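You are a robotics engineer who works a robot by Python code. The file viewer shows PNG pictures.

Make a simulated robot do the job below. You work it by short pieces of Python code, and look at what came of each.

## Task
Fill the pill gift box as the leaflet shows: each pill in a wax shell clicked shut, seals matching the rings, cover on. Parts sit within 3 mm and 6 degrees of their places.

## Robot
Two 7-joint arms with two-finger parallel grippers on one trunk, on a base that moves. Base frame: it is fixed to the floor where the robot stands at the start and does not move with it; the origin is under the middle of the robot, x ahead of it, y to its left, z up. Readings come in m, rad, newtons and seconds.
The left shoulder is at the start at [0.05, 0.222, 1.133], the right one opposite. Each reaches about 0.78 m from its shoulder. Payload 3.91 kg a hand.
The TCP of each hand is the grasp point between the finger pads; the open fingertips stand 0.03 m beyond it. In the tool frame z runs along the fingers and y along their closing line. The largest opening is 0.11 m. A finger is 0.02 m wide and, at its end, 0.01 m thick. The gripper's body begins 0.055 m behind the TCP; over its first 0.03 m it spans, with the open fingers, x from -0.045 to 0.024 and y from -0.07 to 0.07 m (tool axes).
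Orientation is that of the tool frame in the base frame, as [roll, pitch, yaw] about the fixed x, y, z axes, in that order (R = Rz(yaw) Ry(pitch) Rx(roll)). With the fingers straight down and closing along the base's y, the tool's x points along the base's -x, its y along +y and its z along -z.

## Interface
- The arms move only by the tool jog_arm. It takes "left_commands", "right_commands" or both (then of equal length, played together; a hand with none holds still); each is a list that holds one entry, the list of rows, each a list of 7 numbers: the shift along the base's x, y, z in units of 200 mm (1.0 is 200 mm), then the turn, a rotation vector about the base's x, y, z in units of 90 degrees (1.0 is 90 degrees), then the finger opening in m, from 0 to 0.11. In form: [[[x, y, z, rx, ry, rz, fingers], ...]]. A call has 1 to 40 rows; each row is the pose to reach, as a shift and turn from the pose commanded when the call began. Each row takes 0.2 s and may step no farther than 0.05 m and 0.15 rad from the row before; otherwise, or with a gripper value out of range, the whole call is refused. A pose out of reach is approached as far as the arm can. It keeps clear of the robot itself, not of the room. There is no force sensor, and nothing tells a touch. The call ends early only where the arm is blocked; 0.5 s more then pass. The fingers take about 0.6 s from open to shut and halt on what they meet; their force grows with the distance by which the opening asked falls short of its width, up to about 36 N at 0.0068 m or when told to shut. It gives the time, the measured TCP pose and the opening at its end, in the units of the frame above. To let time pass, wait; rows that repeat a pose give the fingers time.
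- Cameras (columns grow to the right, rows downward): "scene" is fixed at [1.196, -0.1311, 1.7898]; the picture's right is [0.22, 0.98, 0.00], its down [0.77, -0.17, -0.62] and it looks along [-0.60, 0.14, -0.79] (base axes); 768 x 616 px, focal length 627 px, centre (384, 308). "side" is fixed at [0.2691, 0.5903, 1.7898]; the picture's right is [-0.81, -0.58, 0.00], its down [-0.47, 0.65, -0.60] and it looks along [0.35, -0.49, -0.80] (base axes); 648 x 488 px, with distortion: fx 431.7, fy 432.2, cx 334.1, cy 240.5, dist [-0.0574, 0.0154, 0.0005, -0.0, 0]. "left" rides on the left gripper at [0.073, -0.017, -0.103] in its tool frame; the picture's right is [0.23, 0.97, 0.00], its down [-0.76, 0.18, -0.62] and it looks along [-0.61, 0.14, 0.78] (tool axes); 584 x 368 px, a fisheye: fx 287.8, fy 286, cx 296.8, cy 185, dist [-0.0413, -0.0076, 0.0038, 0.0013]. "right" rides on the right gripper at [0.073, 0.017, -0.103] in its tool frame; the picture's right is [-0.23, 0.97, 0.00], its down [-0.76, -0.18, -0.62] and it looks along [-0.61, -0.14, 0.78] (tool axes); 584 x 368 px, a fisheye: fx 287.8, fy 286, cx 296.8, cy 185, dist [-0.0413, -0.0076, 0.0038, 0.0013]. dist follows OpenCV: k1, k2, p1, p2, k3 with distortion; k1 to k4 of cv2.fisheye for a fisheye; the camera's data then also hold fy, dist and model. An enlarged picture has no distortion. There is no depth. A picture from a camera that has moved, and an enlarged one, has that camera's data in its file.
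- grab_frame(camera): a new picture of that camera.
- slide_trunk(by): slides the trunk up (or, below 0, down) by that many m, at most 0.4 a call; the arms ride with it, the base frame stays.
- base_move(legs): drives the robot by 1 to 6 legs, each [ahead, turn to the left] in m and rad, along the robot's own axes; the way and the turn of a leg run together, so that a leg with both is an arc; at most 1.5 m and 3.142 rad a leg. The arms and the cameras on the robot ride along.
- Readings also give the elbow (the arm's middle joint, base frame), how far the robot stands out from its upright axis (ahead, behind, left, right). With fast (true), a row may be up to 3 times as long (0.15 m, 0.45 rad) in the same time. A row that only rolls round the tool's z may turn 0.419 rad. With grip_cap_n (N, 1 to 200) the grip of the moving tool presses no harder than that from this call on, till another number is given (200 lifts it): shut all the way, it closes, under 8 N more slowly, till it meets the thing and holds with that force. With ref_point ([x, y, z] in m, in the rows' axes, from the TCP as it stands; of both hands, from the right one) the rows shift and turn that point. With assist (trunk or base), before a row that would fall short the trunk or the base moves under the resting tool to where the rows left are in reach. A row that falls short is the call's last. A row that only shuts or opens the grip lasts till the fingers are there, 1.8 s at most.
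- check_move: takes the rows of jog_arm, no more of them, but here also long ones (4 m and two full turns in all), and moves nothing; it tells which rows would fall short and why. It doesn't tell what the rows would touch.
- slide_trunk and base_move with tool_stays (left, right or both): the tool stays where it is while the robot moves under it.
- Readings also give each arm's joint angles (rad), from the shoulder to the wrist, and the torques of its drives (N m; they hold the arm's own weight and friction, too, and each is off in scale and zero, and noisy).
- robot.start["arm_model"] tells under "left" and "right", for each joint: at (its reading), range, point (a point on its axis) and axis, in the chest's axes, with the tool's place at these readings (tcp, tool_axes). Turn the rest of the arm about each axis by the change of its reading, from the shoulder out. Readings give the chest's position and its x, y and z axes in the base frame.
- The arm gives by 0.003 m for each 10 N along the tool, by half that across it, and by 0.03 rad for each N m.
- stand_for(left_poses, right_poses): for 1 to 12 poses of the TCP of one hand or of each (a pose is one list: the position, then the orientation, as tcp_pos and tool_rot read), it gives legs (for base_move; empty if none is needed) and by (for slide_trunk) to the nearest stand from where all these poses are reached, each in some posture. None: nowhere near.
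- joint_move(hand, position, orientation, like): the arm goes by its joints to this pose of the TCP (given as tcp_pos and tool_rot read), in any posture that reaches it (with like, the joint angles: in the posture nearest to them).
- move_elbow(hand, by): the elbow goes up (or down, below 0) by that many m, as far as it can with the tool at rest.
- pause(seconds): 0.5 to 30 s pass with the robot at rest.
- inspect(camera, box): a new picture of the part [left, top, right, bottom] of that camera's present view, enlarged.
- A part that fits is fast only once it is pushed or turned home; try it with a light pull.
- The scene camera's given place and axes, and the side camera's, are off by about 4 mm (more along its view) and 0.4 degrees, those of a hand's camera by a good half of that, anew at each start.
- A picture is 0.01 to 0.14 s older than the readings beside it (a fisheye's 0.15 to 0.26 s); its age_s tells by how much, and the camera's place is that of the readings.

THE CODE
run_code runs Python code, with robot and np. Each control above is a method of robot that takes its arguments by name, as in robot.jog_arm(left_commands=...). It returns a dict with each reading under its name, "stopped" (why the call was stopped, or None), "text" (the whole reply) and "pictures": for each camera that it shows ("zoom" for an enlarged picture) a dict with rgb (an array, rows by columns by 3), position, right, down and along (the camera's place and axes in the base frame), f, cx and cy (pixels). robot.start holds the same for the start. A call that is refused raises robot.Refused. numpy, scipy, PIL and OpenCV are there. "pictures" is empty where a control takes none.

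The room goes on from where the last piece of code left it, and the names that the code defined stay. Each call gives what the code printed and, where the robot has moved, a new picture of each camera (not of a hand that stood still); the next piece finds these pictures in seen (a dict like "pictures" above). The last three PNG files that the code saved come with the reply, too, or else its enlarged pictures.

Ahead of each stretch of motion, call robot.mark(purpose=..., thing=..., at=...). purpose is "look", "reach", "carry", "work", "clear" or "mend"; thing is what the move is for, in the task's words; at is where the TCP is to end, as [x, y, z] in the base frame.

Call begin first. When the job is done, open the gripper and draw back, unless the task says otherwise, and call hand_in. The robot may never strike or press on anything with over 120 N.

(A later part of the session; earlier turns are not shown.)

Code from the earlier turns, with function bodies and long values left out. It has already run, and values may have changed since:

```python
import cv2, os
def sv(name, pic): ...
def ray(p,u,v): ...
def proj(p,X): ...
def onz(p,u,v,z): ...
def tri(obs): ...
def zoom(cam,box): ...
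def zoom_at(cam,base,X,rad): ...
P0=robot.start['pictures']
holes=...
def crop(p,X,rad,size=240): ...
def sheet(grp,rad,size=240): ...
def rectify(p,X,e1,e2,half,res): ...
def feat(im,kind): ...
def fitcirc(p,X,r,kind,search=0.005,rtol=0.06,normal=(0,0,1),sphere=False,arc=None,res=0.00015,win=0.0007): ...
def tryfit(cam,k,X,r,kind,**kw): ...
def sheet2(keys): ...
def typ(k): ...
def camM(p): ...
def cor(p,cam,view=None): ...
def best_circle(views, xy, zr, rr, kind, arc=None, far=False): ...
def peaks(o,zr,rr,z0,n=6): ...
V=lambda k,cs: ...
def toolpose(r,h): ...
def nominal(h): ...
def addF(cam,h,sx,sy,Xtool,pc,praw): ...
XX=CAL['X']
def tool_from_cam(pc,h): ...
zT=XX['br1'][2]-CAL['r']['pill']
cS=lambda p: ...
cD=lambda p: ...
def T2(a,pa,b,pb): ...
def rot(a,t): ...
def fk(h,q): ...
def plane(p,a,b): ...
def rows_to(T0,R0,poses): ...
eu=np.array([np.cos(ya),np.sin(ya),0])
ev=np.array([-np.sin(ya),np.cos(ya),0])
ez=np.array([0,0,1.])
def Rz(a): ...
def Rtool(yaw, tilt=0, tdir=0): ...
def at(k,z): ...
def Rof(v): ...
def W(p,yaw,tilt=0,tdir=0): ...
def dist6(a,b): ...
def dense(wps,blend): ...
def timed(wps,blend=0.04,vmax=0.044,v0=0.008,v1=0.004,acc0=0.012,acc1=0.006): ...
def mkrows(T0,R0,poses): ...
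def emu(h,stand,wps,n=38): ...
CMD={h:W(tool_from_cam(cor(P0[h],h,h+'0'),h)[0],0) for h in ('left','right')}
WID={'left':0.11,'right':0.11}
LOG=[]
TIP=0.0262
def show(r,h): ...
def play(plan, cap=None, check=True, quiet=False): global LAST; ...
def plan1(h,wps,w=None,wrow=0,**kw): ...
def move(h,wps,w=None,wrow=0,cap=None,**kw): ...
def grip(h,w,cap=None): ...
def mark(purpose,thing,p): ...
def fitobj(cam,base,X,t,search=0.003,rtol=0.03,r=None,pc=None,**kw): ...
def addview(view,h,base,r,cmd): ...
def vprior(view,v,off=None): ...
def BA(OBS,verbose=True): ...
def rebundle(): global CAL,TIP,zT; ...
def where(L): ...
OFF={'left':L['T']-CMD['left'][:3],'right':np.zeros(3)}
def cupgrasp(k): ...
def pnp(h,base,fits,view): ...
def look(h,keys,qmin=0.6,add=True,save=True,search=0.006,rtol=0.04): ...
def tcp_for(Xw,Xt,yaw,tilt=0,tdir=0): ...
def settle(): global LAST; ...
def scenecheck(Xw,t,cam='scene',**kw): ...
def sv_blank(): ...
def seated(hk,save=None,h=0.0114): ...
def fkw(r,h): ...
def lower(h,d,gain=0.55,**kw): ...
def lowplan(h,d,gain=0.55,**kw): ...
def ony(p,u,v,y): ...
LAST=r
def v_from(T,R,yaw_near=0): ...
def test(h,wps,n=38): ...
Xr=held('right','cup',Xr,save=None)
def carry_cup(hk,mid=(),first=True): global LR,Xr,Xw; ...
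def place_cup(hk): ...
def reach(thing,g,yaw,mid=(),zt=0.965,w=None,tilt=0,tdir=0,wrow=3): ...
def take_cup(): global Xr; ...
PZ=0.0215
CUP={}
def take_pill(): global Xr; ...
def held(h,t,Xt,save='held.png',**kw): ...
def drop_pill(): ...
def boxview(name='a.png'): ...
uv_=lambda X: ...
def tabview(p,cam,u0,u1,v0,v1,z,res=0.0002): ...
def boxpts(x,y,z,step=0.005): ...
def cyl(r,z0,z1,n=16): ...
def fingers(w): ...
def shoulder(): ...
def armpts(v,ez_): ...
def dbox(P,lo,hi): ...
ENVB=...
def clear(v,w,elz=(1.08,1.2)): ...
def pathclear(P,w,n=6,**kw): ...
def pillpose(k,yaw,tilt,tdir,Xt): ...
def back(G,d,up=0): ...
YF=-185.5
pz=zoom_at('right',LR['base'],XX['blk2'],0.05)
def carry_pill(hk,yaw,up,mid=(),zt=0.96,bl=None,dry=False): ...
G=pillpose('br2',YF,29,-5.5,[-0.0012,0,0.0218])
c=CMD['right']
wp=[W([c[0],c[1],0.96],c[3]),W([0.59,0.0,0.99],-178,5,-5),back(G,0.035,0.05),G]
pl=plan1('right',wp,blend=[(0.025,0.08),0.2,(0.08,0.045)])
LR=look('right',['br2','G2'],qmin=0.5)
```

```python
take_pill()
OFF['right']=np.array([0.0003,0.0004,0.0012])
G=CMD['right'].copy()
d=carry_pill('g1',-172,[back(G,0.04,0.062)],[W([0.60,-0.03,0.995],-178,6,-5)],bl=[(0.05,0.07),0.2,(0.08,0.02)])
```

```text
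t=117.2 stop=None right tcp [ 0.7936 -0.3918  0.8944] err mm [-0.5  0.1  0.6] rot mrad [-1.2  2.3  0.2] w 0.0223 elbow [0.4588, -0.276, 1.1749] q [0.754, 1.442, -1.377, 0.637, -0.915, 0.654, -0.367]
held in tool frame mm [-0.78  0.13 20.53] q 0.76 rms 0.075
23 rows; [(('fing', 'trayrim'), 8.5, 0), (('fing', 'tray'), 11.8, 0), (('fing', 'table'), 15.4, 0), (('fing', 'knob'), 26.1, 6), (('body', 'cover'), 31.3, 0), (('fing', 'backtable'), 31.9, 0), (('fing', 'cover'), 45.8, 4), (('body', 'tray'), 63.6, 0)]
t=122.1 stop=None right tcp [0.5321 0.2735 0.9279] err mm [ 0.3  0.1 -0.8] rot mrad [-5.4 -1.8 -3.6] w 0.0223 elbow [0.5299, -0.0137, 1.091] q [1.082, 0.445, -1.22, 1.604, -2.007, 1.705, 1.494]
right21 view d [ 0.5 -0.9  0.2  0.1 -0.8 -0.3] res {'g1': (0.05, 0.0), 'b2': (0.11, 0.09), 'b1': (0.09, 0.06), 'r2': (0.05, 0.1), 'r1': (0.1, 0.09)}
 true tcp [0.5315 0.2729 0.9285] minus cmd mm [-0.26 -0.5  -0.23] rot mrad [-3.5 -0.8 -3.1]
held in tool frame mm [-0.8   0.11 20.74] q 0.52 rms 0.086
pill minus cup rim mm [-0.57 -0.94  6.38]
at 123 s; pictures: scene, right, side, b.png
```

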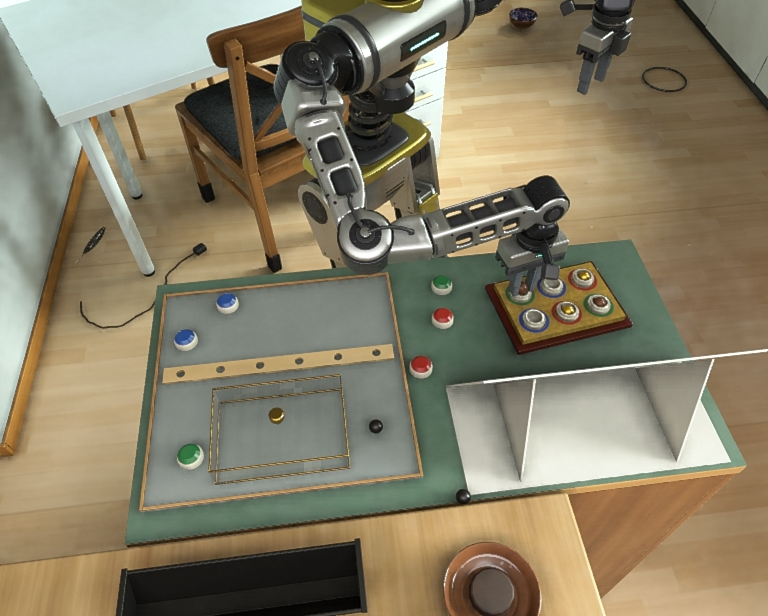

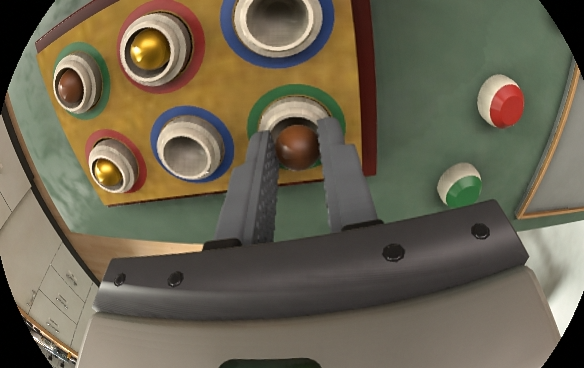

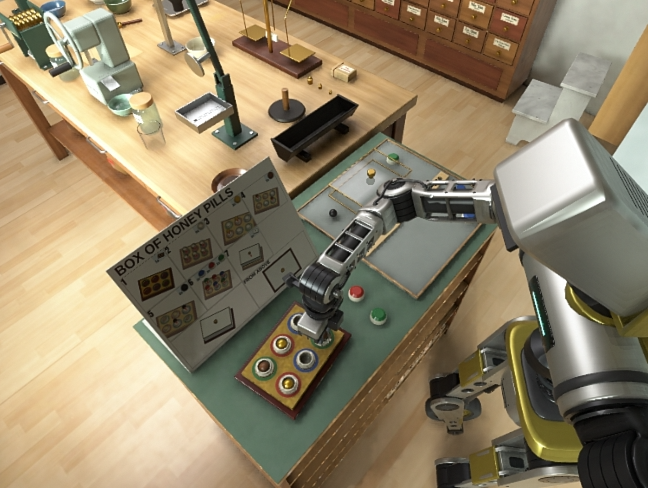

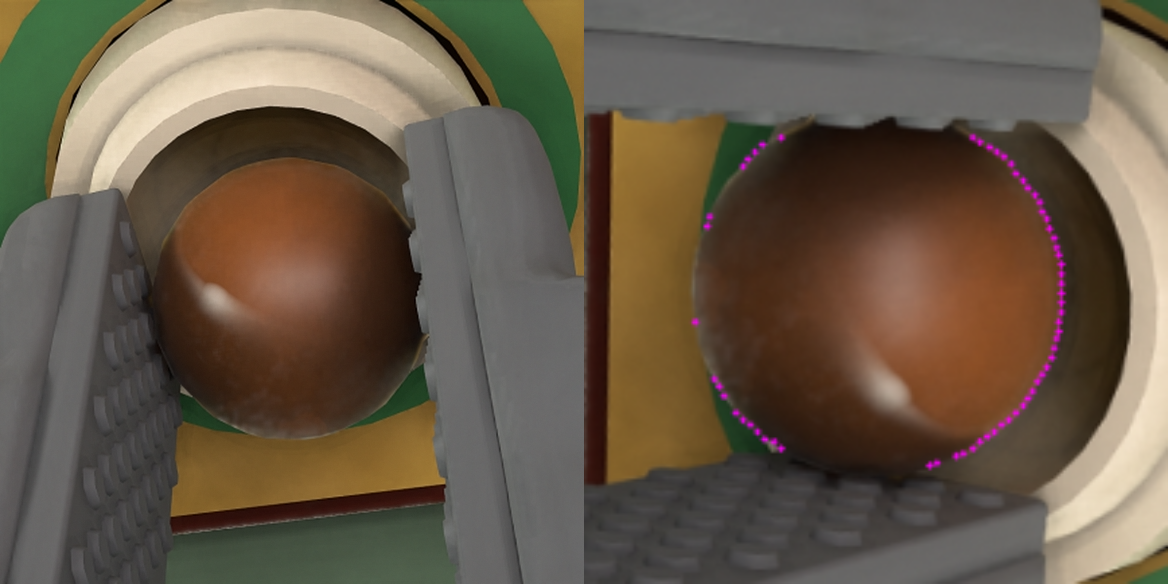

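```python
drop_pill()
OFF['right']=np.array([0.0002,0.0005,0.0005])
G=pillpose('blk1',-182,0,0,[0,0,PZ]); c=CMD['right']; G[:3]-=OFF['right']
wp=[W([c[0],c[1],0.96],c[3]),W([0.61,0.03,0.965],-178),back(G,0.058,0),G]
pl=plan1('right',wp,blend=[(0.025,0.08),0.15,(0.06,0.03)]); pathclear(pl[0],0.038,n=9)
mark('reach','black pill',G)
play({'right':pl})
settle()
LR=look('right',['blk1','R2','blk2'],qmin=0.6)
print('pill in tool mm',LR['R'].T@(XX['blk1']-LR['T'])*1e3)
boxview()
```

```text
t=123.2 stop=None right tcp [0.5321 0.2734 0.9284] err mm [ 0.3  0.  -0.3] rot mrad [-3.4 -1.5 -3.6] w 0.0374 elbow [0.5341, -0.0152, 1.0893] q [1.082, 0.447, -1.218, 1.606, -2.007, 1.703, 1.494]
15 rows; [(('fing', 'tray'), 5.6, 14), (('fing', 'cover'), 11.0, 13), (('fing', 'table'), 11.6, 14), (('fing', 'trayrimL'), 27.6, 14), (('body', 'cover'), 39.6, 14), (('body', 'leaflet'), 54.7, 9), (('cam', 'leaflet'), 67.1, 6), (('fing', 'leaflet'), 70.2, 8), (('fing', 'trayrim'), 72.0, 14)]
t=126.6 stop=None right tcp [ 0.7332 -0.0445  0.9026] err mm [0.5 1.4 0.5] rot mrad [-7.7 -2.7  3.9] w 0.0374 elbow [0.5017, -0.2141, 1.1373] q [0.895, 1.147, -1.018, 1.335, -1.812, 1.442, 0.74]
R2 weak 0.37
right22 view d [0.2 0.8 0.2 0.4 0.9 0.5] res {'blk1': (0.07, -0.13), 'blk2': (0.05, 0.17)}
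 true tcp [ 0.7315 -0.0453  0.9028] minus cmd mm [-1.25  0.65  0.76] rot mrad [-6.  -1.8  3. ]
pill in tool mm [ 1.4131 -0.0271 21.7637]
at 127 s; pictures: scene, right, side, fit.png, a.png
```

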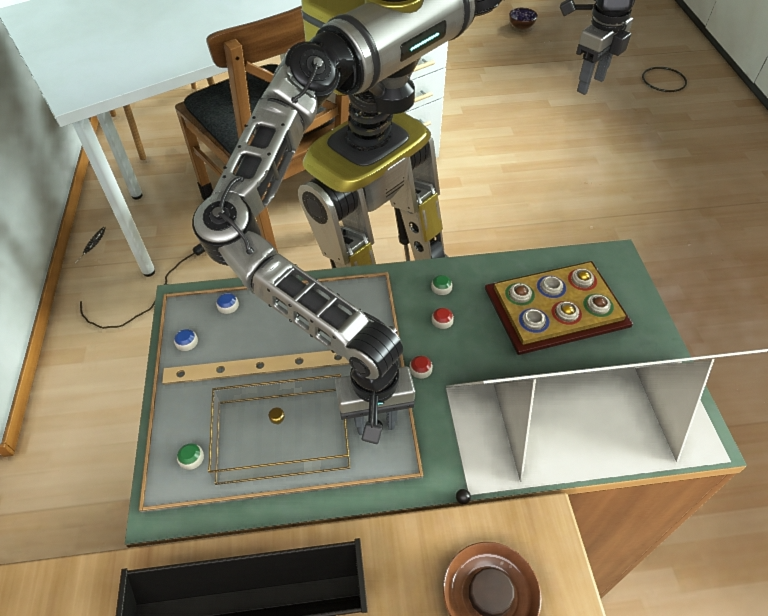

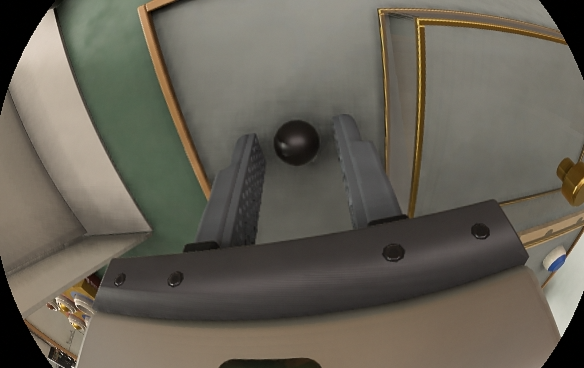

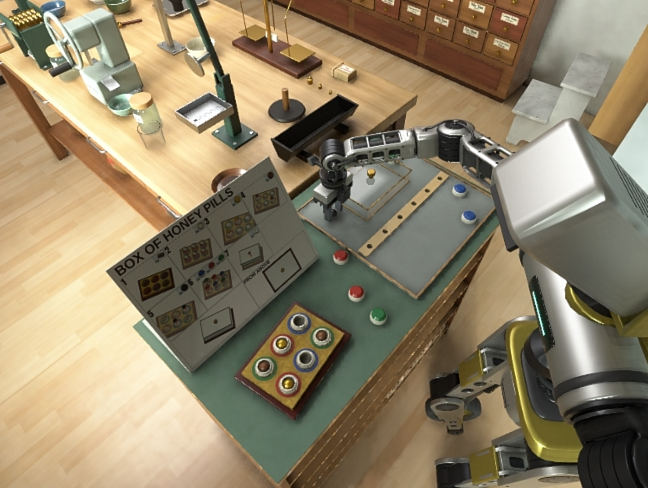

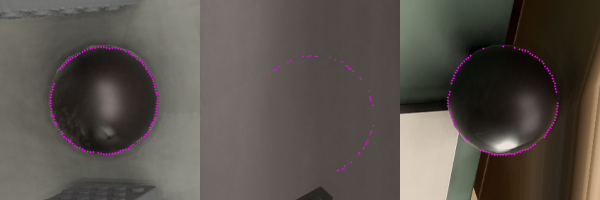

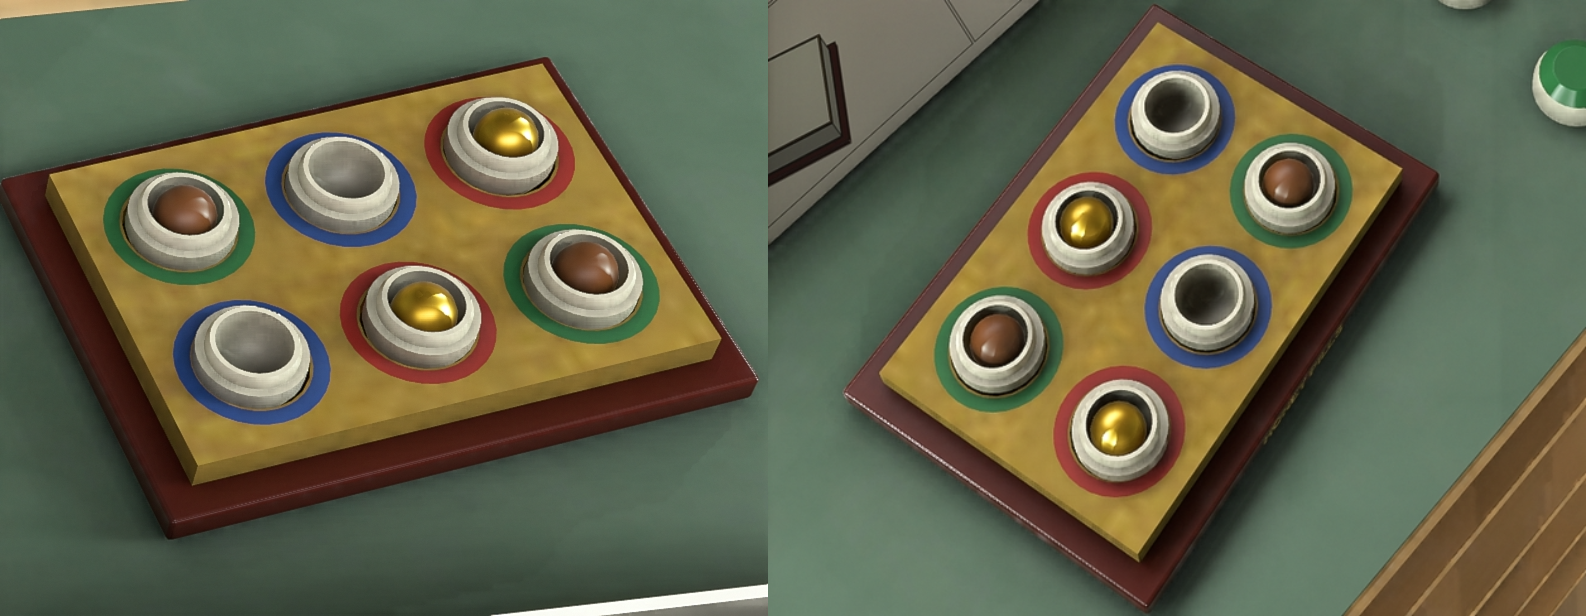

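```python
VB=LR
zc1=zoom('right',[360,0,450,90]); sv('a.png',zc1)
zc2=zoom_at('right',LR['base'],XX['blk2'],0.05); sv('b.png',zc2)
zc3=zoom('right',[370,120,450,200])
pc=cor(zc2,'right',LR['view']); im=zc2['rgb'].copy()
for (u,z,col) in [(0.867,zT,(255,0,0)),(0.878,0.880,(0,255,0)),(0.881,0.883,(0,255,255))]:
    q=proj(pc,[u*eu+v*ev+[0,0,z] for v in (0.10,0.125)]); cv2.line(im,tuple(np.int32(q[0])),tuple(np.int32(q[1])),col,1)
sv('b.png',im)
pc=cor(zc1,'right',LR['view'])
print([uv_(x) for x in (np.array([0.7869,-0.0997,0.9161]),np.array([0.7873,-0.1002,0.8706]))])
```

```text
[array([ 0.7928, -0.0238,  0.9161]), array([ 0.7933, -0.0243,  0.8706])]
at 127 s; pictures: a.png, b.png
```

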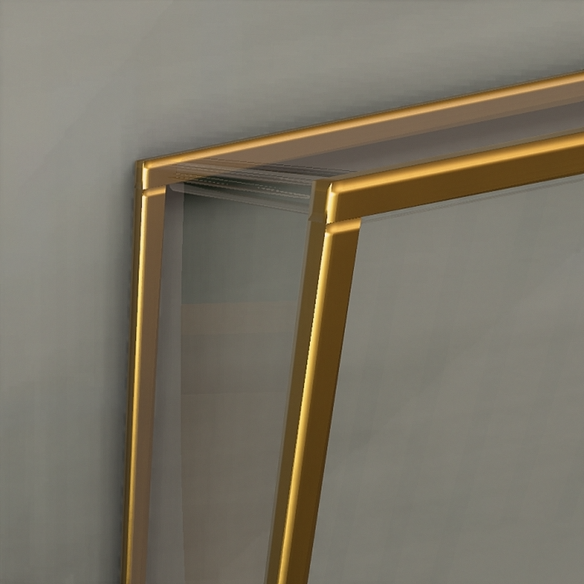

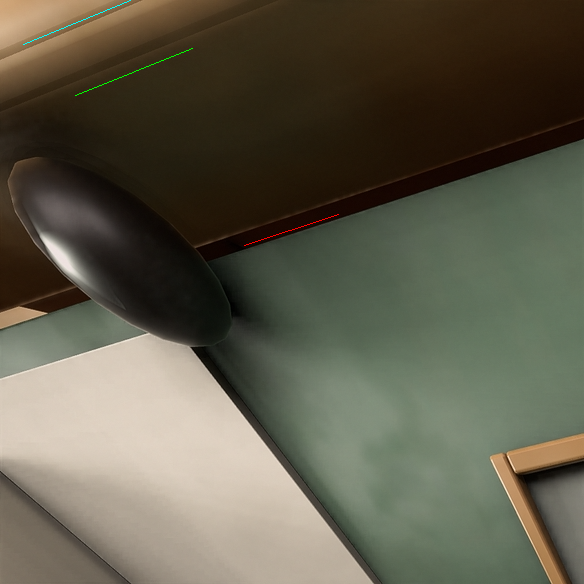

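```python
take_pill()
OFF['right']=np.array([0.0001,0.0,0.0003])
G=CMD['right'].copy()
d=carry_pill('b1',-172,[back(G,0.058,0)],[W([0.60,0.03,0.963],-178)],bl=[(0.035,0.06),0.15,(0.08,0.02)])
```

```text
t=128.5 stop=None right tcp [ 0.7331 -0.0447  0.9027] err mm [0.4 1.2 0.6] rot mrad [-7.7 -2.7  3.9] w 0.0227 elbow [0.5014, -0.2154, 1.1351] q [0.895, 1.148, -1.018, 1.337, -1.812, 1.442, 0.742]
held in tool frame mm [-0.21 -0.57 24.98] q 0.72 rms 0.11
16 rows; [(('fing', 'cover'), 18.5, 0), (('fing', 'tray'), 19.5, 0), (('fing', 'table'), 25.5, 0), (('fing', 'trayrimL'), 39.3, 0), (('body', 'cover'), 53.5, 0), (('body', 'leaflet'), 54.2, 2), (('cam', 'leaflet'), 69.5, 5), (('fing', 'trayrim'), 74.0, 0)]
t=132.2 stop=None right tcp [0.5277 0.3371 0.9331] err mm [-0.8  1.   3.5] rot mrad [ 2.2  3.3 -2.6] w 0.0227 elbow [0.5148, 0.0502, 1.0975] q [1.145, 0.236, -1.234, 1.347, -2.025, 1.684, 1.457]
right23 view d [ 0.9  0.3  0.7  0.1  2.3 -0.2] res {'b1': (0.02, 0.08), 'r1': (0.07, 0.09), 'r2': (0.07, 0.13), 'g1': (0.04, -0.05), 'g2': (0.08, 0.01)}
 true tcp [0.5274 0.3367 0.9324] minus cmd mm [-1.14  0.56  2.81] rot mrad [ 2.9  2.2 -3.7]
held in tool frame mm [ 2.42 -0.06 20.3 ] q 0.6 rms 0.113
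pill minus cup rim mm [ 1.4   0.47 10.75]
at 133 s; pictures: scene, right, side, b.png
```

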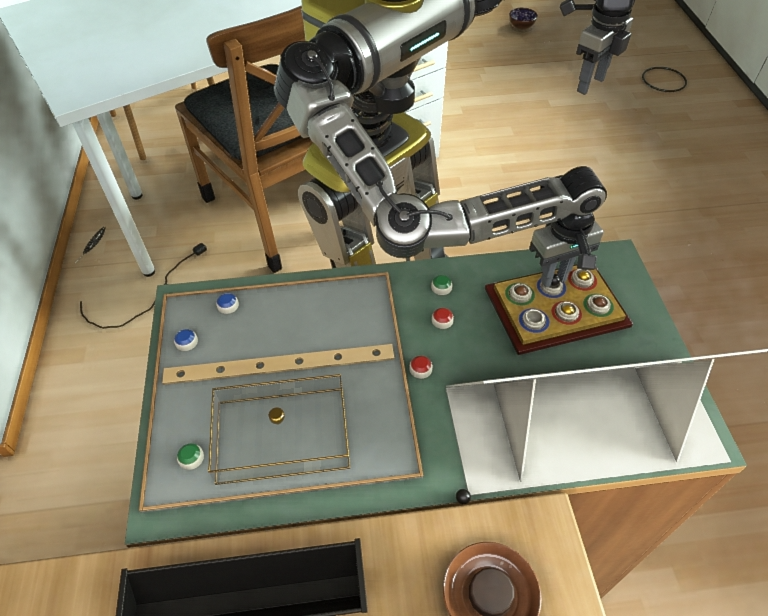

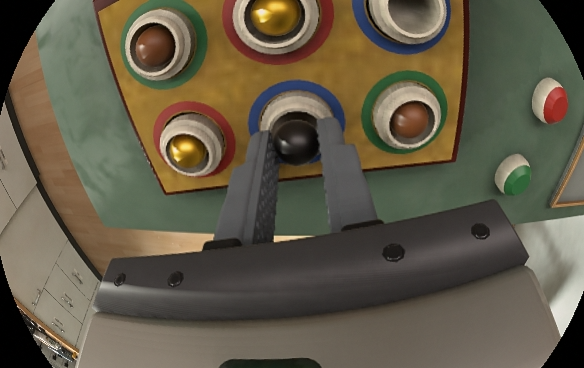

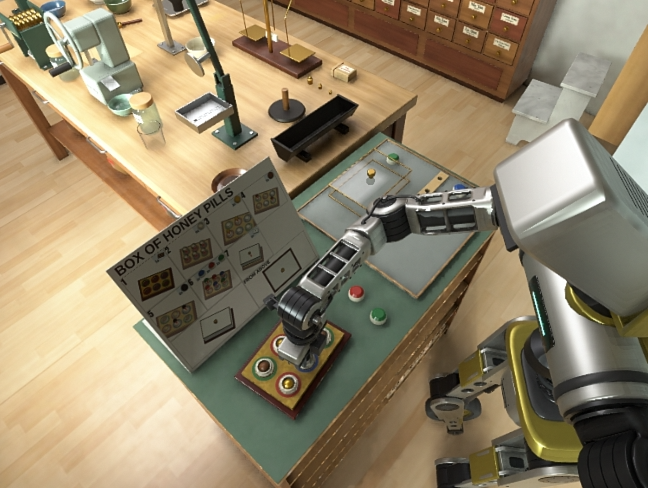

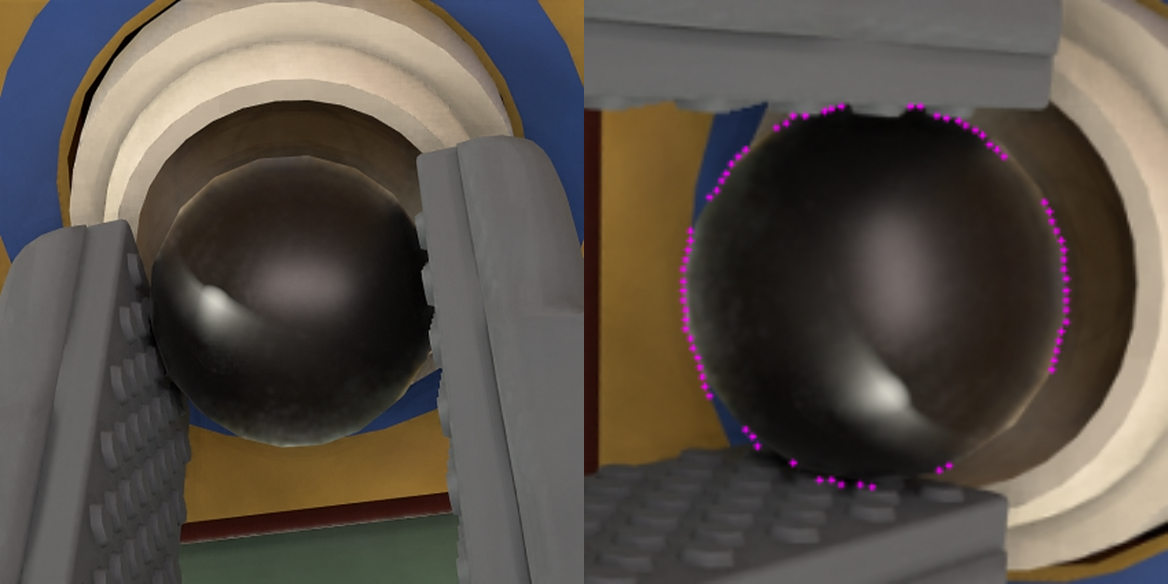

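```python
rebundle()
print(uv_(XX['blk2']),zT)
ENVB['table']=((0.36,-0.35,0),(0.8665,0.60,zT))
def pose3(x):
    tu,tv,ph,xo,yo,zo=x
    return pillpose('blk2',YF+ph,np.hypot(tu,tv),-5.5+np.degrees(np.arctan2(tv,tu)),[xo,yo,zo])
def score(x,w=0.031,lim=0.579):
    G=pose3(x); c=clear(G,w,elz=(1.10,1.17)); d=np.linalg.norm(G[:3]-0.19*Rof(G)[:,2]-shoulder())
    m=[c['fing','table']/0.002,c['fing','backtable']/0.002,c['fing','stand']/0.002,c['arm','leaflet']/0.008,c['body','leaflet']/0.008,(TIP-x[5])/0.0035,(0.0096-abs(x[3]))/0.005,(w/2-0.0115-abs(x[4]))/0.002]
    return min(m)-max(0,d-lim)*300,m,d
from scipy.optimize import differential_evolution
so=differential_evolution(lambda x:-score(x)[0],[(10,35),(5,16),(-10,20),(-0.004,0.004),(-0.002,0.002),(0.021,0.024)],maxiter=25,popsize=8,seed=1,polish=False,tol=1e-4)
X3=so.x; print(X3,score(X3))
```

```text
rms mm 0.05 worst [('right16', 'g2', 0.13), ('left8', 'r2', 0.11), ('right14', 'R1', 0.1), ('scene0', 'g1', 0.1)]
finger [0.0096 0.0558 0.0277] [0.0001 0.0001 0.0009] off {'L0': array([-0.0001, -0.0002,  0.0004]), 'R0': array([-0.0006,  0.0006, -0.0004]), 'R1': array([0.0001, 0.0005, 0.001 ])}
scene [-2.  -2.  -4.  -4.1 -2.4  4.7] [0.8 1.2 0.8 0.9 0.7 0.5]
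side [-0.3 -1.6 -6.   4.5 -0.8 -2.6] [0.8 0.8 0.8 0.5 0.8 0.6]
left [ 0.3 -0.2  1.3 -1.6 -0.9 -0.1] [0.2 0.6 0.7 1.  0.8 0.7]
right [-0.5 -0.4  3.1 -1.3  0.4  3.4] [0.1 0.6 0.7 0.8 0.6 0.6]
A [0.4152 0.081  0.8863] [0.2 0.2 0.9]
g2 [0.5888 0.4044 0.8884] [0.2 0.2 0.9]
br2 [ 0.8043 -0.3928  0.8744] [0.4 0.4 0.9]
{'cup': 0.01365, 'cap': 0.0177, 'pill': 0.01145, 'ring': 0.02724}
zT 0.8629394758715833
[0.8645 0.1416 0.8744] 0.8629394758715833
[14.1479 11.1458 -0.7852 -0.0016  0.0018  0.0239] (np.float64(0.7279772031450821), [np.float64(0.7924278987068156), np.float64(0.7853372660618363), np.float64(2.3786947432410943), np.float64(0.7279772031450821), np.float64(3.3191398631078677), np.float64(1.0801119249762638), np.float64(1.609276361275923), np.float64(1.1225008257913638)], np.float64(0.5788221359345829))
at 133 s; pictures: none, as the robot has not moved
```

```python
dzg=zT-0.863956
for hk in CUP: CUP[hk]=CUP[hk]+[0.0002,0.0002,dzg-0.0002]
PZ=TIP-0.005
def fingers(w):
    F=np.vstack([boxpts((-0.0096,0.0096),(w/2,w/2+0.0085),(TIP-0.0025,TIP),0.003),boxpts((-0.0096,0.0096),(w/2,w/2+0.0108),(-0.003,TIP-0.0035),0.004),boxpts((-0.01,0.01),(w/2,w/2+0.015),(-0.055,-0.003),0.006)])
    return np.vstack([F,F*[1,-1,1]])
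X3=np.array([14.2,11.2,-1.0,-0.001,0.0015,0.0239]); G3=pose3(X3); print(G3,score(X3))
c=CMD['right']; H2=back(G3,0.021); H1=G3.copy(); H1[:3]+=-0.025*eu-0.055*ev+0.05*ez
wp=[W([c[0],c[1],0.96],c[3]),W([0.60,0.0,0.972],-180,3,30),H1,H2]
pl=plan1('right',wp,w=0.032,wrow=6,blend=[(0.025,0.08),0.15,(0.06,0.04)]); pathclear(pl[0],0.032,n=10)
pathclear(np.linspace(H2,G3,8),0.032,n=6)
print(test('right',wp+[G3]))
print([round(float(clear(v,0.032)['arm','leaflet'])*1e3) for v in pl[0]]); sv_blank()
```

```text
[   0.8689    0.0554    0.8976 -186.5      15.2081    9.7874] (np.float64(0.6686496429851863), [np.float64(0.6686496429851863), np.float64(1.0872996005377167), np.float64(2.2908167398061896), np.float64(0.7268442454955781), np.float64(3.315347211353048), np.float64(1.0874971672968299), np.float64(1.72), np.float64(1.25)], np.float64(0.5781241956893802))
19 rows; [(('arm', 'leaflet'), 8.0, 18), (('fing', 'backtable'), 9.3, 18), (('body', 'leaflet'), 15.4, 14), (('fing', 'table'), 21.2, 18), (('fing', 'stand'), 24.6, 18), (('fing', 'trayrim'), 31.3, 15), (('fing', 'trayrimL'), 31.3, 15), (('fing', 'tray'), 35.3, 16), (('body', 'rib'), 45.5, 18), (('fing', 'leaflet'), 49.8, 11)]
8 rows; [(('fing', 'table'), 1.2, 7), (('fing', 'backtable'), 2.2, 7), (('fing', 'stand'), 4.7, 7), (('arm', 'leaflet'), 5.6, 4), (('body', 'leaflet'), 23.0, 1), (('fing', 'trayrim'), 37.5, 7)]
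every row is in reach
[182, 178, 172, 176, 193, 202, 197, 184, 170, 155, 140, 122, 97, 76, 58, 41, 24, 13, 8]
at 133 s; pictures: scene, side, n.png
```

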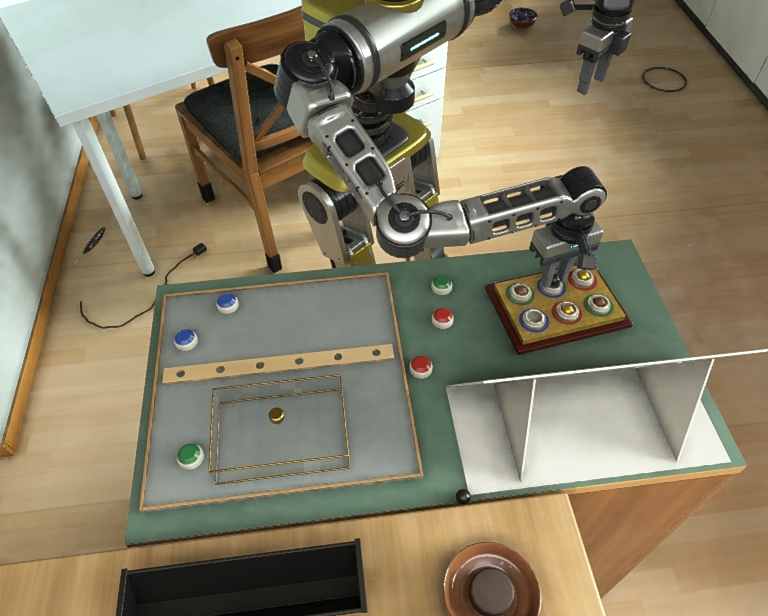

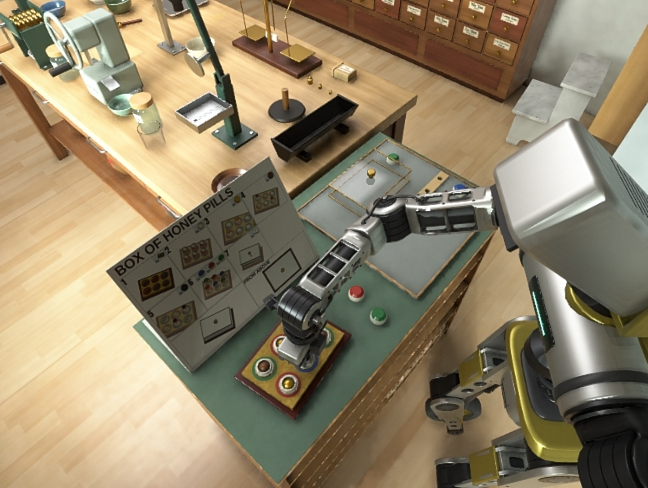

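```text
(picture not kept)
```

```python
c=CMD['right'].copy(); mark('clear','honey pill',c[:3]+[0,0,0.03]); grip('right',0.032)
OFF['right']=np.array([0.0001,0.0005,0.001]); o=np.r_[OFF['right'],0,0,0]
H2=back(G3,0.022)-o; H1=G3.copy(); H1[:3]+=-0.022*eu-0.07*ev+0.055*ez
wp=[W([c[0],c[1],0.96],c[3]),W([0.60,-0.01,0.972],-180,3,30),H1,H2]
pl=plan1('right',wp,blend=[(0.025,0.08),0.15,(0.06,0.04)],acc1=0.004,v1=0.003); pathclear(pl[0],0.032,n=6)
mark('reach','black pill',G3)
play({'right':pl})
settle()
LR=look('right',['blk2'],qmin=0.5)
print('pill in tool mm',LR['R'].T@(XX['blk2']-LR['T'])*1e3,'fk',fkw(LAST,'right')[0])
a=zoom_at('scene',P0['scene'],np.array([0.83,0.04,1.0]),0.17); b=zoom_at('side',P0['side'],np.array([0.81,0.04,1.06]),0.12)
sv('a.png',np.hstack([a['rgb'],cv2.resize(b['rgb'],(818,616))]))
sv('b.png',zoom_at('right',LR['base'],XX['blk2'],0.045))
```

```text
t=133.0 stop=None right tcp [0.5273 0.3367 0.9329] err mm [-1.2  0.6  3.3] rot mrad [-0.8 -6.2 -2.6] w 0.0327 elbow [0.5148, 0.0502, 1.0975] q [1.145, 0.236, -1.237, 1.354, -2.033, 1.686, 1.464]
21 rows; [(('arm', 'leaflet'), 8.7, 20), (('fing', 'backtable'), 9.5, 20), (('body', 'leaflet'), 21.0, 16), (('fing', 'table'), 21.2, 20), (('fing', 'stand'), 24.6, 20), (('fing', 'trayrim'), 32.2, 17)]
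t=137.7 stop=None right tcp [0.8613 0.0525 0.9182] err mm [-1.8  1.3  0.7] rot mrad [-3.3 -0.8 -5.4] w 0.0327 elbow [0.542, -0.0852, 1.1284] q [1.145, 0.712, -0.974, 0.668, -1.97, 1.192, 0.562]
right24 view d [-0.3 -0.7  0.4  0.8 -0.8 -0.8] res {'blk2': (0.03, 0.03)}
 true tcp [0.8619 0.0526 0.9184] minus cmd mm [-1.2   1.45  0.82] rot mrad [-3.5  0.2 -3.1]
pill in tool mm [ 0.3922  2.091  45.9198] fk [0.8619 0.0512 0.9175]
at 138 s; pictures: scene, right, side, fit.png, a.png, b.png
```

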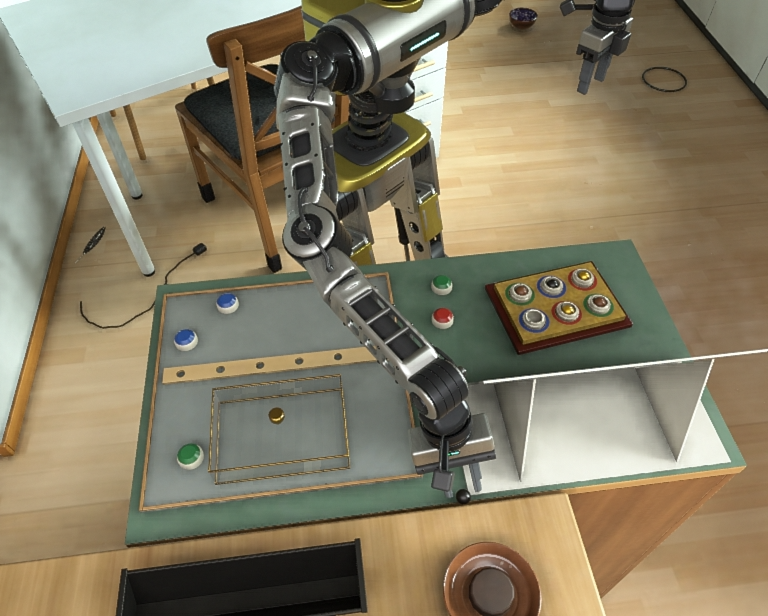

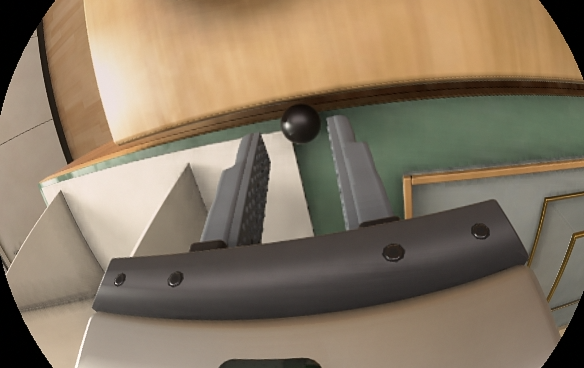

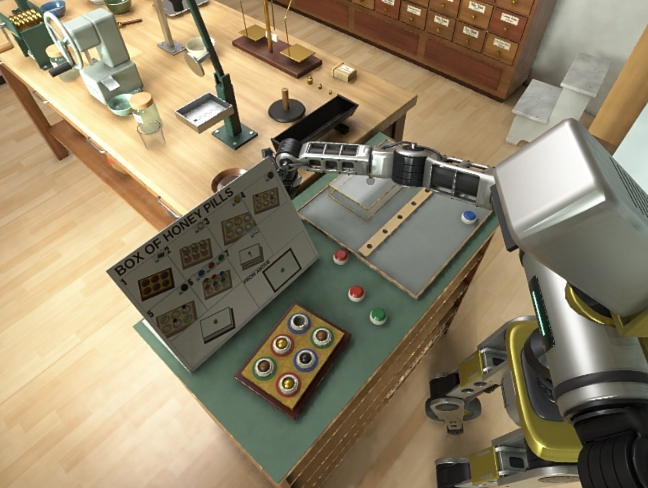

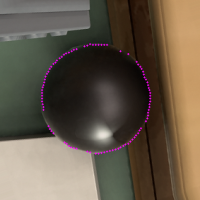

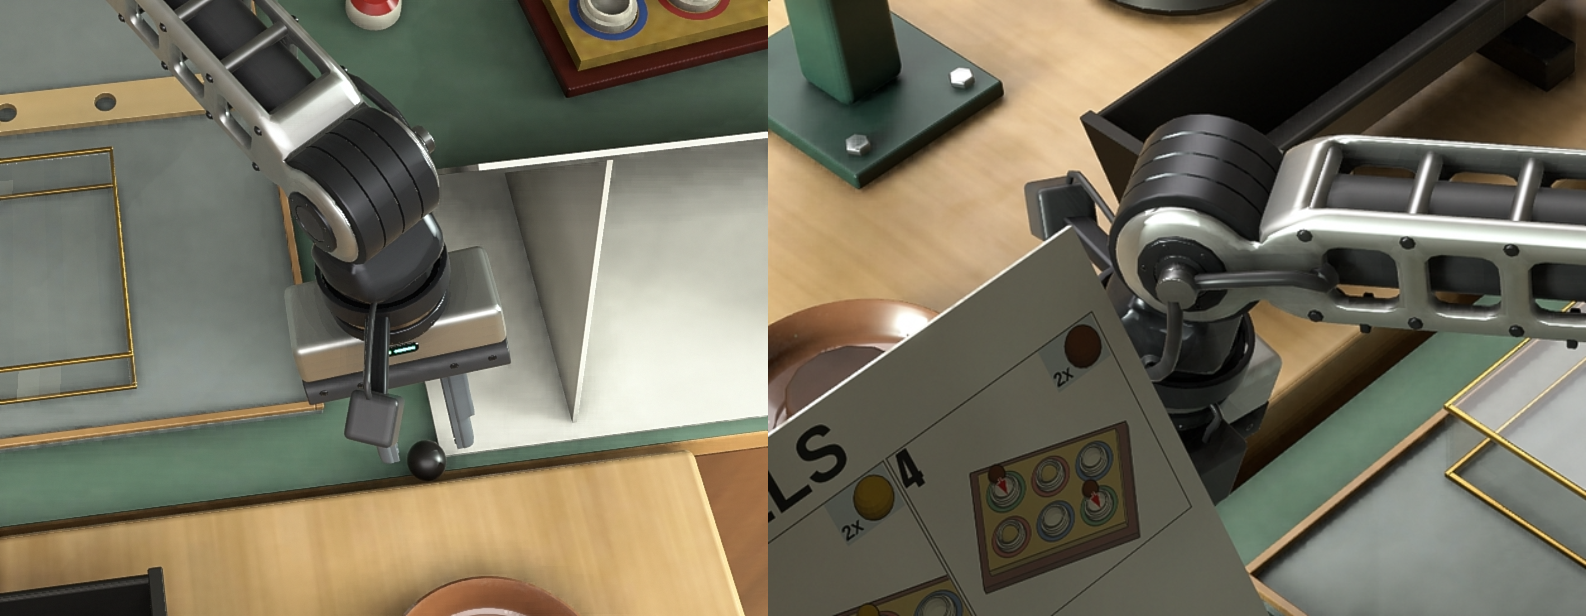

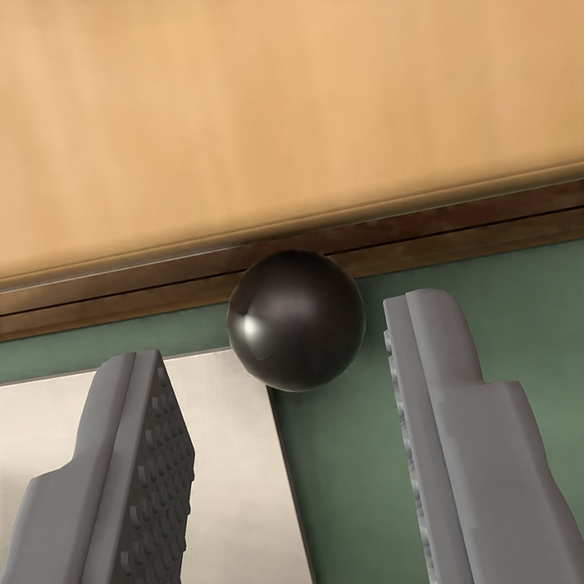

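```python
want=XX['blk2']-LR['R']@np.array([-0.0005,0.0015,0.0243]); d=want-LR['T']; print(d)
c=CMD['right'].copy(); c2=c.copy(); c2[:3]+=d
pl=plan1('right',[c2],v0=0.004,v1=0.0015,acc0=0.002,acc1=0.001)
play({'right':pl})
settle()
LR=look('right',['blk2'],qmin=0.4,save=False)
print('pill in tool mm',LR['R'].T@(XX['blk2']-LR['T'])*1e3,'fk',fkw(LAST,'right')[0],LAST['right_joint torques'],LOG[-2]['right_joint torques'])
f=scenecheck(XX['blk2'],'pill')
print({k:round(float(v)*1e3,1) for k,v in clear(v_from(LR['T'],LR['R'],-185),0.032).items() if v<0.012})
sv('a.png',f['pic']); sv('b.png',zoom_at('right',LR['base'],XX['blk2'],0.035))
```

```text
[ 0.0065  0.0028 -0.0205]
t=139.6 stop=None right tcp [0.869  0.0551 0.8979] err mm [-0.5  1.1  0.8] rot mrad [-3.3 -0.8 -3.4] w 0.0327 elbow [0.5496, -0.0626, 1.1245] q [1.164, 0.63, -0.974, 0.489, -1.962, 1.131, 0.468]
right25 view d [-1.1 -0.6  0.5 -0.  -1.2  0.9] res {'blk2': (0.01, 0.09)}
 true tcp [0.8687 0.0546 0.8975] minus cmd mm [-0.82  0.56  0.39] rot mrad [-3.3 -0.9 -3.5]
pill in tool mm [-0.9093  0.5861 23.9388] fk [0.8686 0.0531 0.896 ] [15.01, 4.06, 2.96, 1.28, -0.24, -0.19, -0.12] [15.12, 3.52, 3.65, 0.87, -0.3, -0.13, -0.16]
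scene q 0.8 minus expected mm [0.03 0.01 0.  ]
{('fing', 'table'): 1.1, ('fing', 'backtable'): 2.3, ('fing', 'stand'): 4.4, ('arm', 'leaflet'): 5.6}
at 140 s; pictures: scene, right, side, a.png, b.png
```

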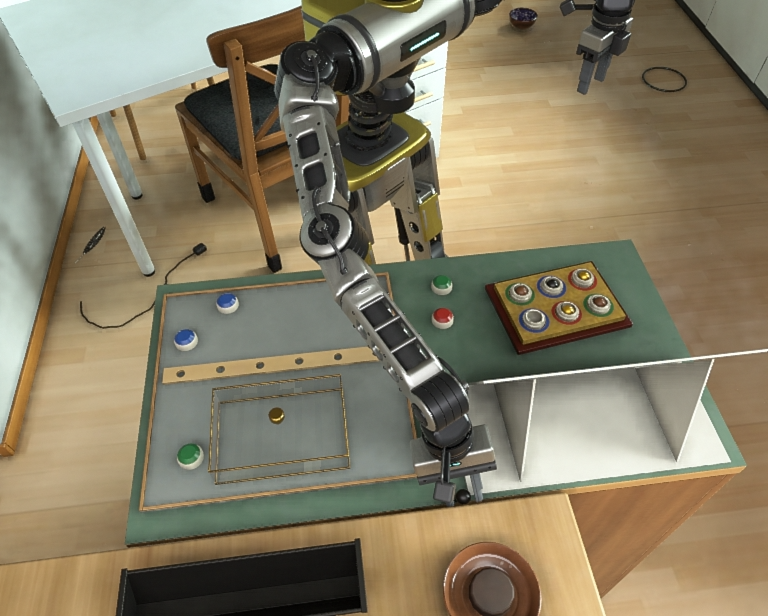

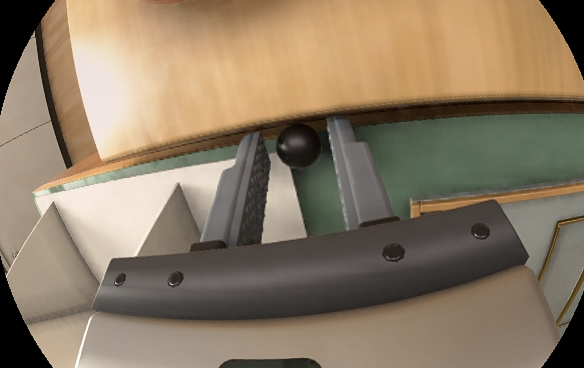

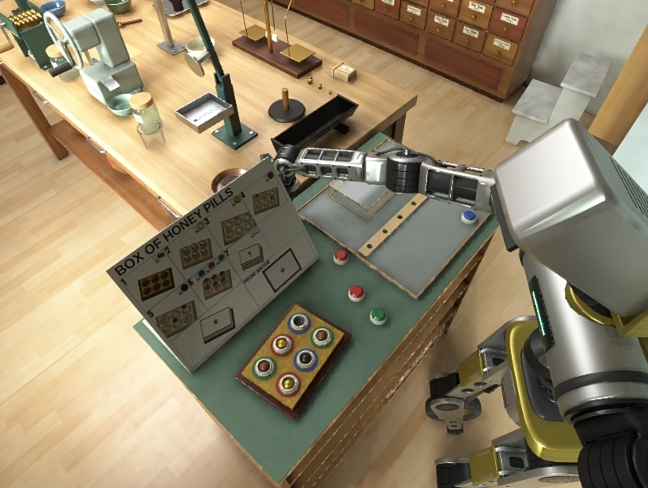

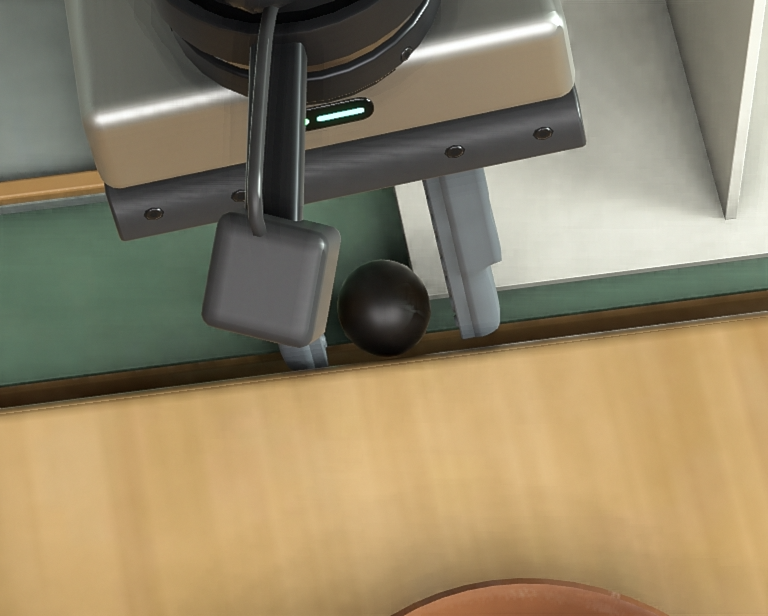

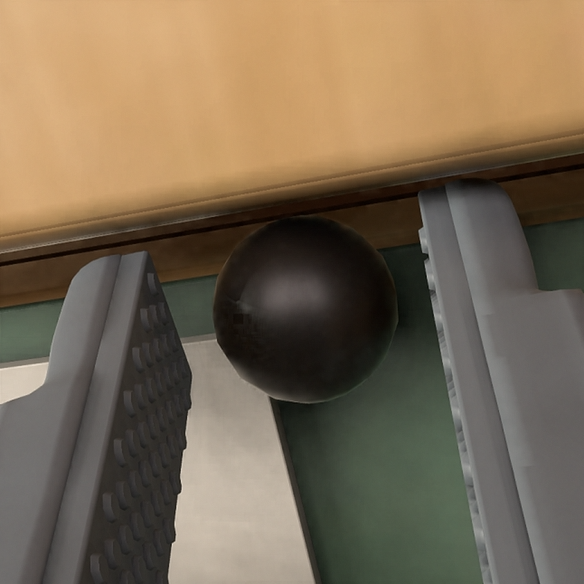

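```python
take_pill()
G=CMD['right'].copy(); Hb=back(G,0.035); H1=G.copy(); H1[:3]+=-0.03*eu-0.075*ev+0.06*ez
Xr=np.array([-0.0009,0,0.0238])
carry_pill('b2',-160,[Hb,H1],[W([0.61,-0.01,0.972],-178,3,30)],bl=[(0.015,0.03),(0.03,0.06),0.15,(0.08,0.02)],dry=True)
```

```text
t=141.3 stop=None right tcp [0.8689 0.0547 0.8977] err mm [-0.6  0.7  0.6] rot mrad [-3.3 -0.8 -5.4] w 0.0224 elbow [0.5475, -0.0634, 1.1236] q [1.162, 0.63, -0.974, 0.49, -1.962, 1.131, 0.468]
held in tool frame mm [-0.99 -0.08 24.18] q 0.62 rms 0.122
18 rows; [(('fing', 'backtable'), 4.7, 0), (('arm', 'leaflet'), 7.7, 0), (('fing', 'table'), 14.4, 0), (('fing', 'stand'), 16.1, 0), (('body', 'leaflet'), 18.8, 2), (('fing', 'trayrim'), 40.1, 1), (('fing', 'trayrimL'), 40.1, 1), (('fing', 'tray'), 43.1, 1)]
at 141 s; pictures: scene, right, side, b.png
```

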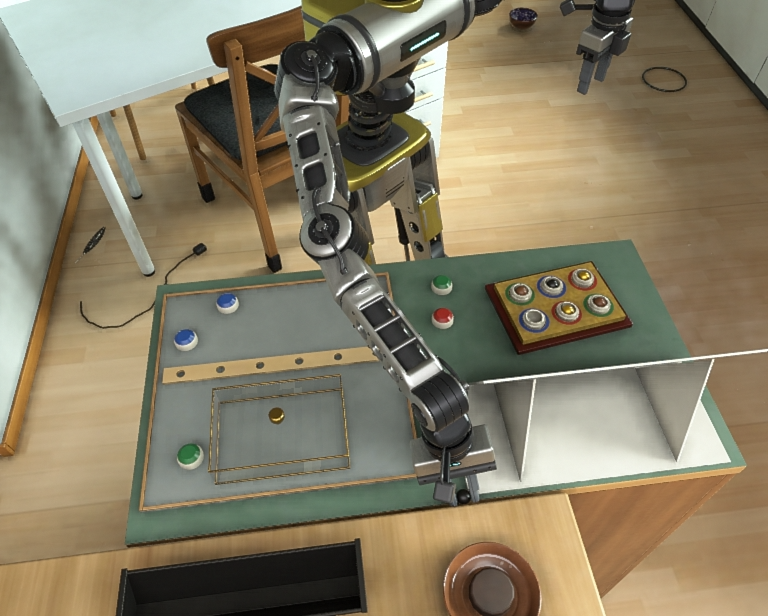

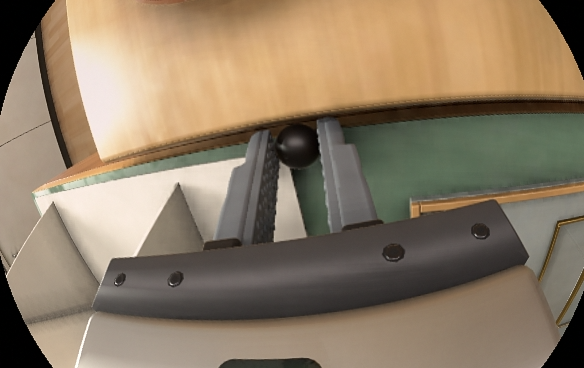

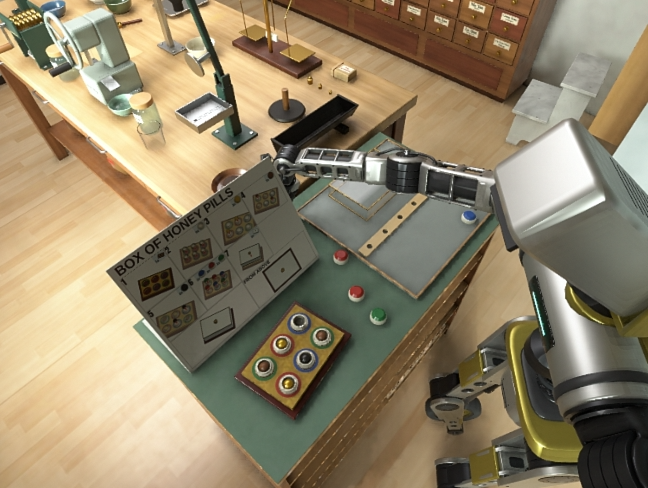

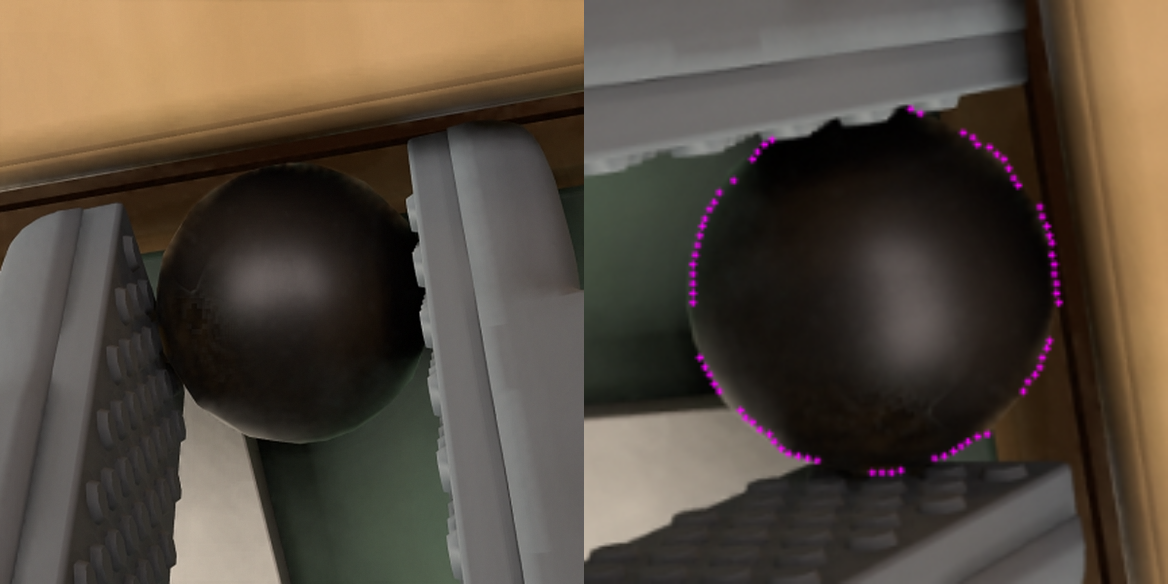

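```python
OFF['right']=np.array([0.0,0.0004,0.0008])
d=carry_pill('b2',-155,[Hb,H1],[W([0.61,-0.015,0.972],-178,3,30)],bl=[(0.015,0.03),(0.03,0.06),0.15,(0.08,0.02)])
```

```text
18 rows; [(('fing', 'backtable'), 4.8, 0), (('arm', 'leaflet'), 7.7, 0), (('fing', 'table'), 14.5, 0), (('fing', 'stand'), 16.1, 0), (('body', 'leaflet'), 19.2, 2), (('fing', 'trayrim'), 40.0, 1), (('fing', 'trayrimL'), 40.0, 1), (('fing', 'tray'), 43.0, 1)]
t=145.4 stop=None right tcp [0.5955 0.2765 0.9303] err mm [-0.5  1.   1.2] rot mrad [-1.  -1.6 -5.3] w 0.0224 elbow [0.5366, -0.0051, 1.1019] q [1.145, 0.435, -1.203, 1.374, -1.984, 1.662, 0.995]
right26 view d [ 0.3  0.4 -0.3 -0.5  0.1  0.5] res {'b2': (0.05, 0.08), 'g1': (0.05, -0.12), 'r2': (0.04, 0.04), 'b1': (0.06, 0.02), 'g2': (0.06, -0.11)}
 true tcp [0.5958 0.2753 0.9307] minus cmd mm [-0.23 -0.18  1.64] rot mrad [-0.6 -1.4 -4.9]
held in tool frame mm [ 0.45  0.02 21.71] q 0.49 rms 0.112
pill minus cup rim mm [ 1.02 -0.04  8.83]
at 146 s; pictures: scene, right, side, b.png
```

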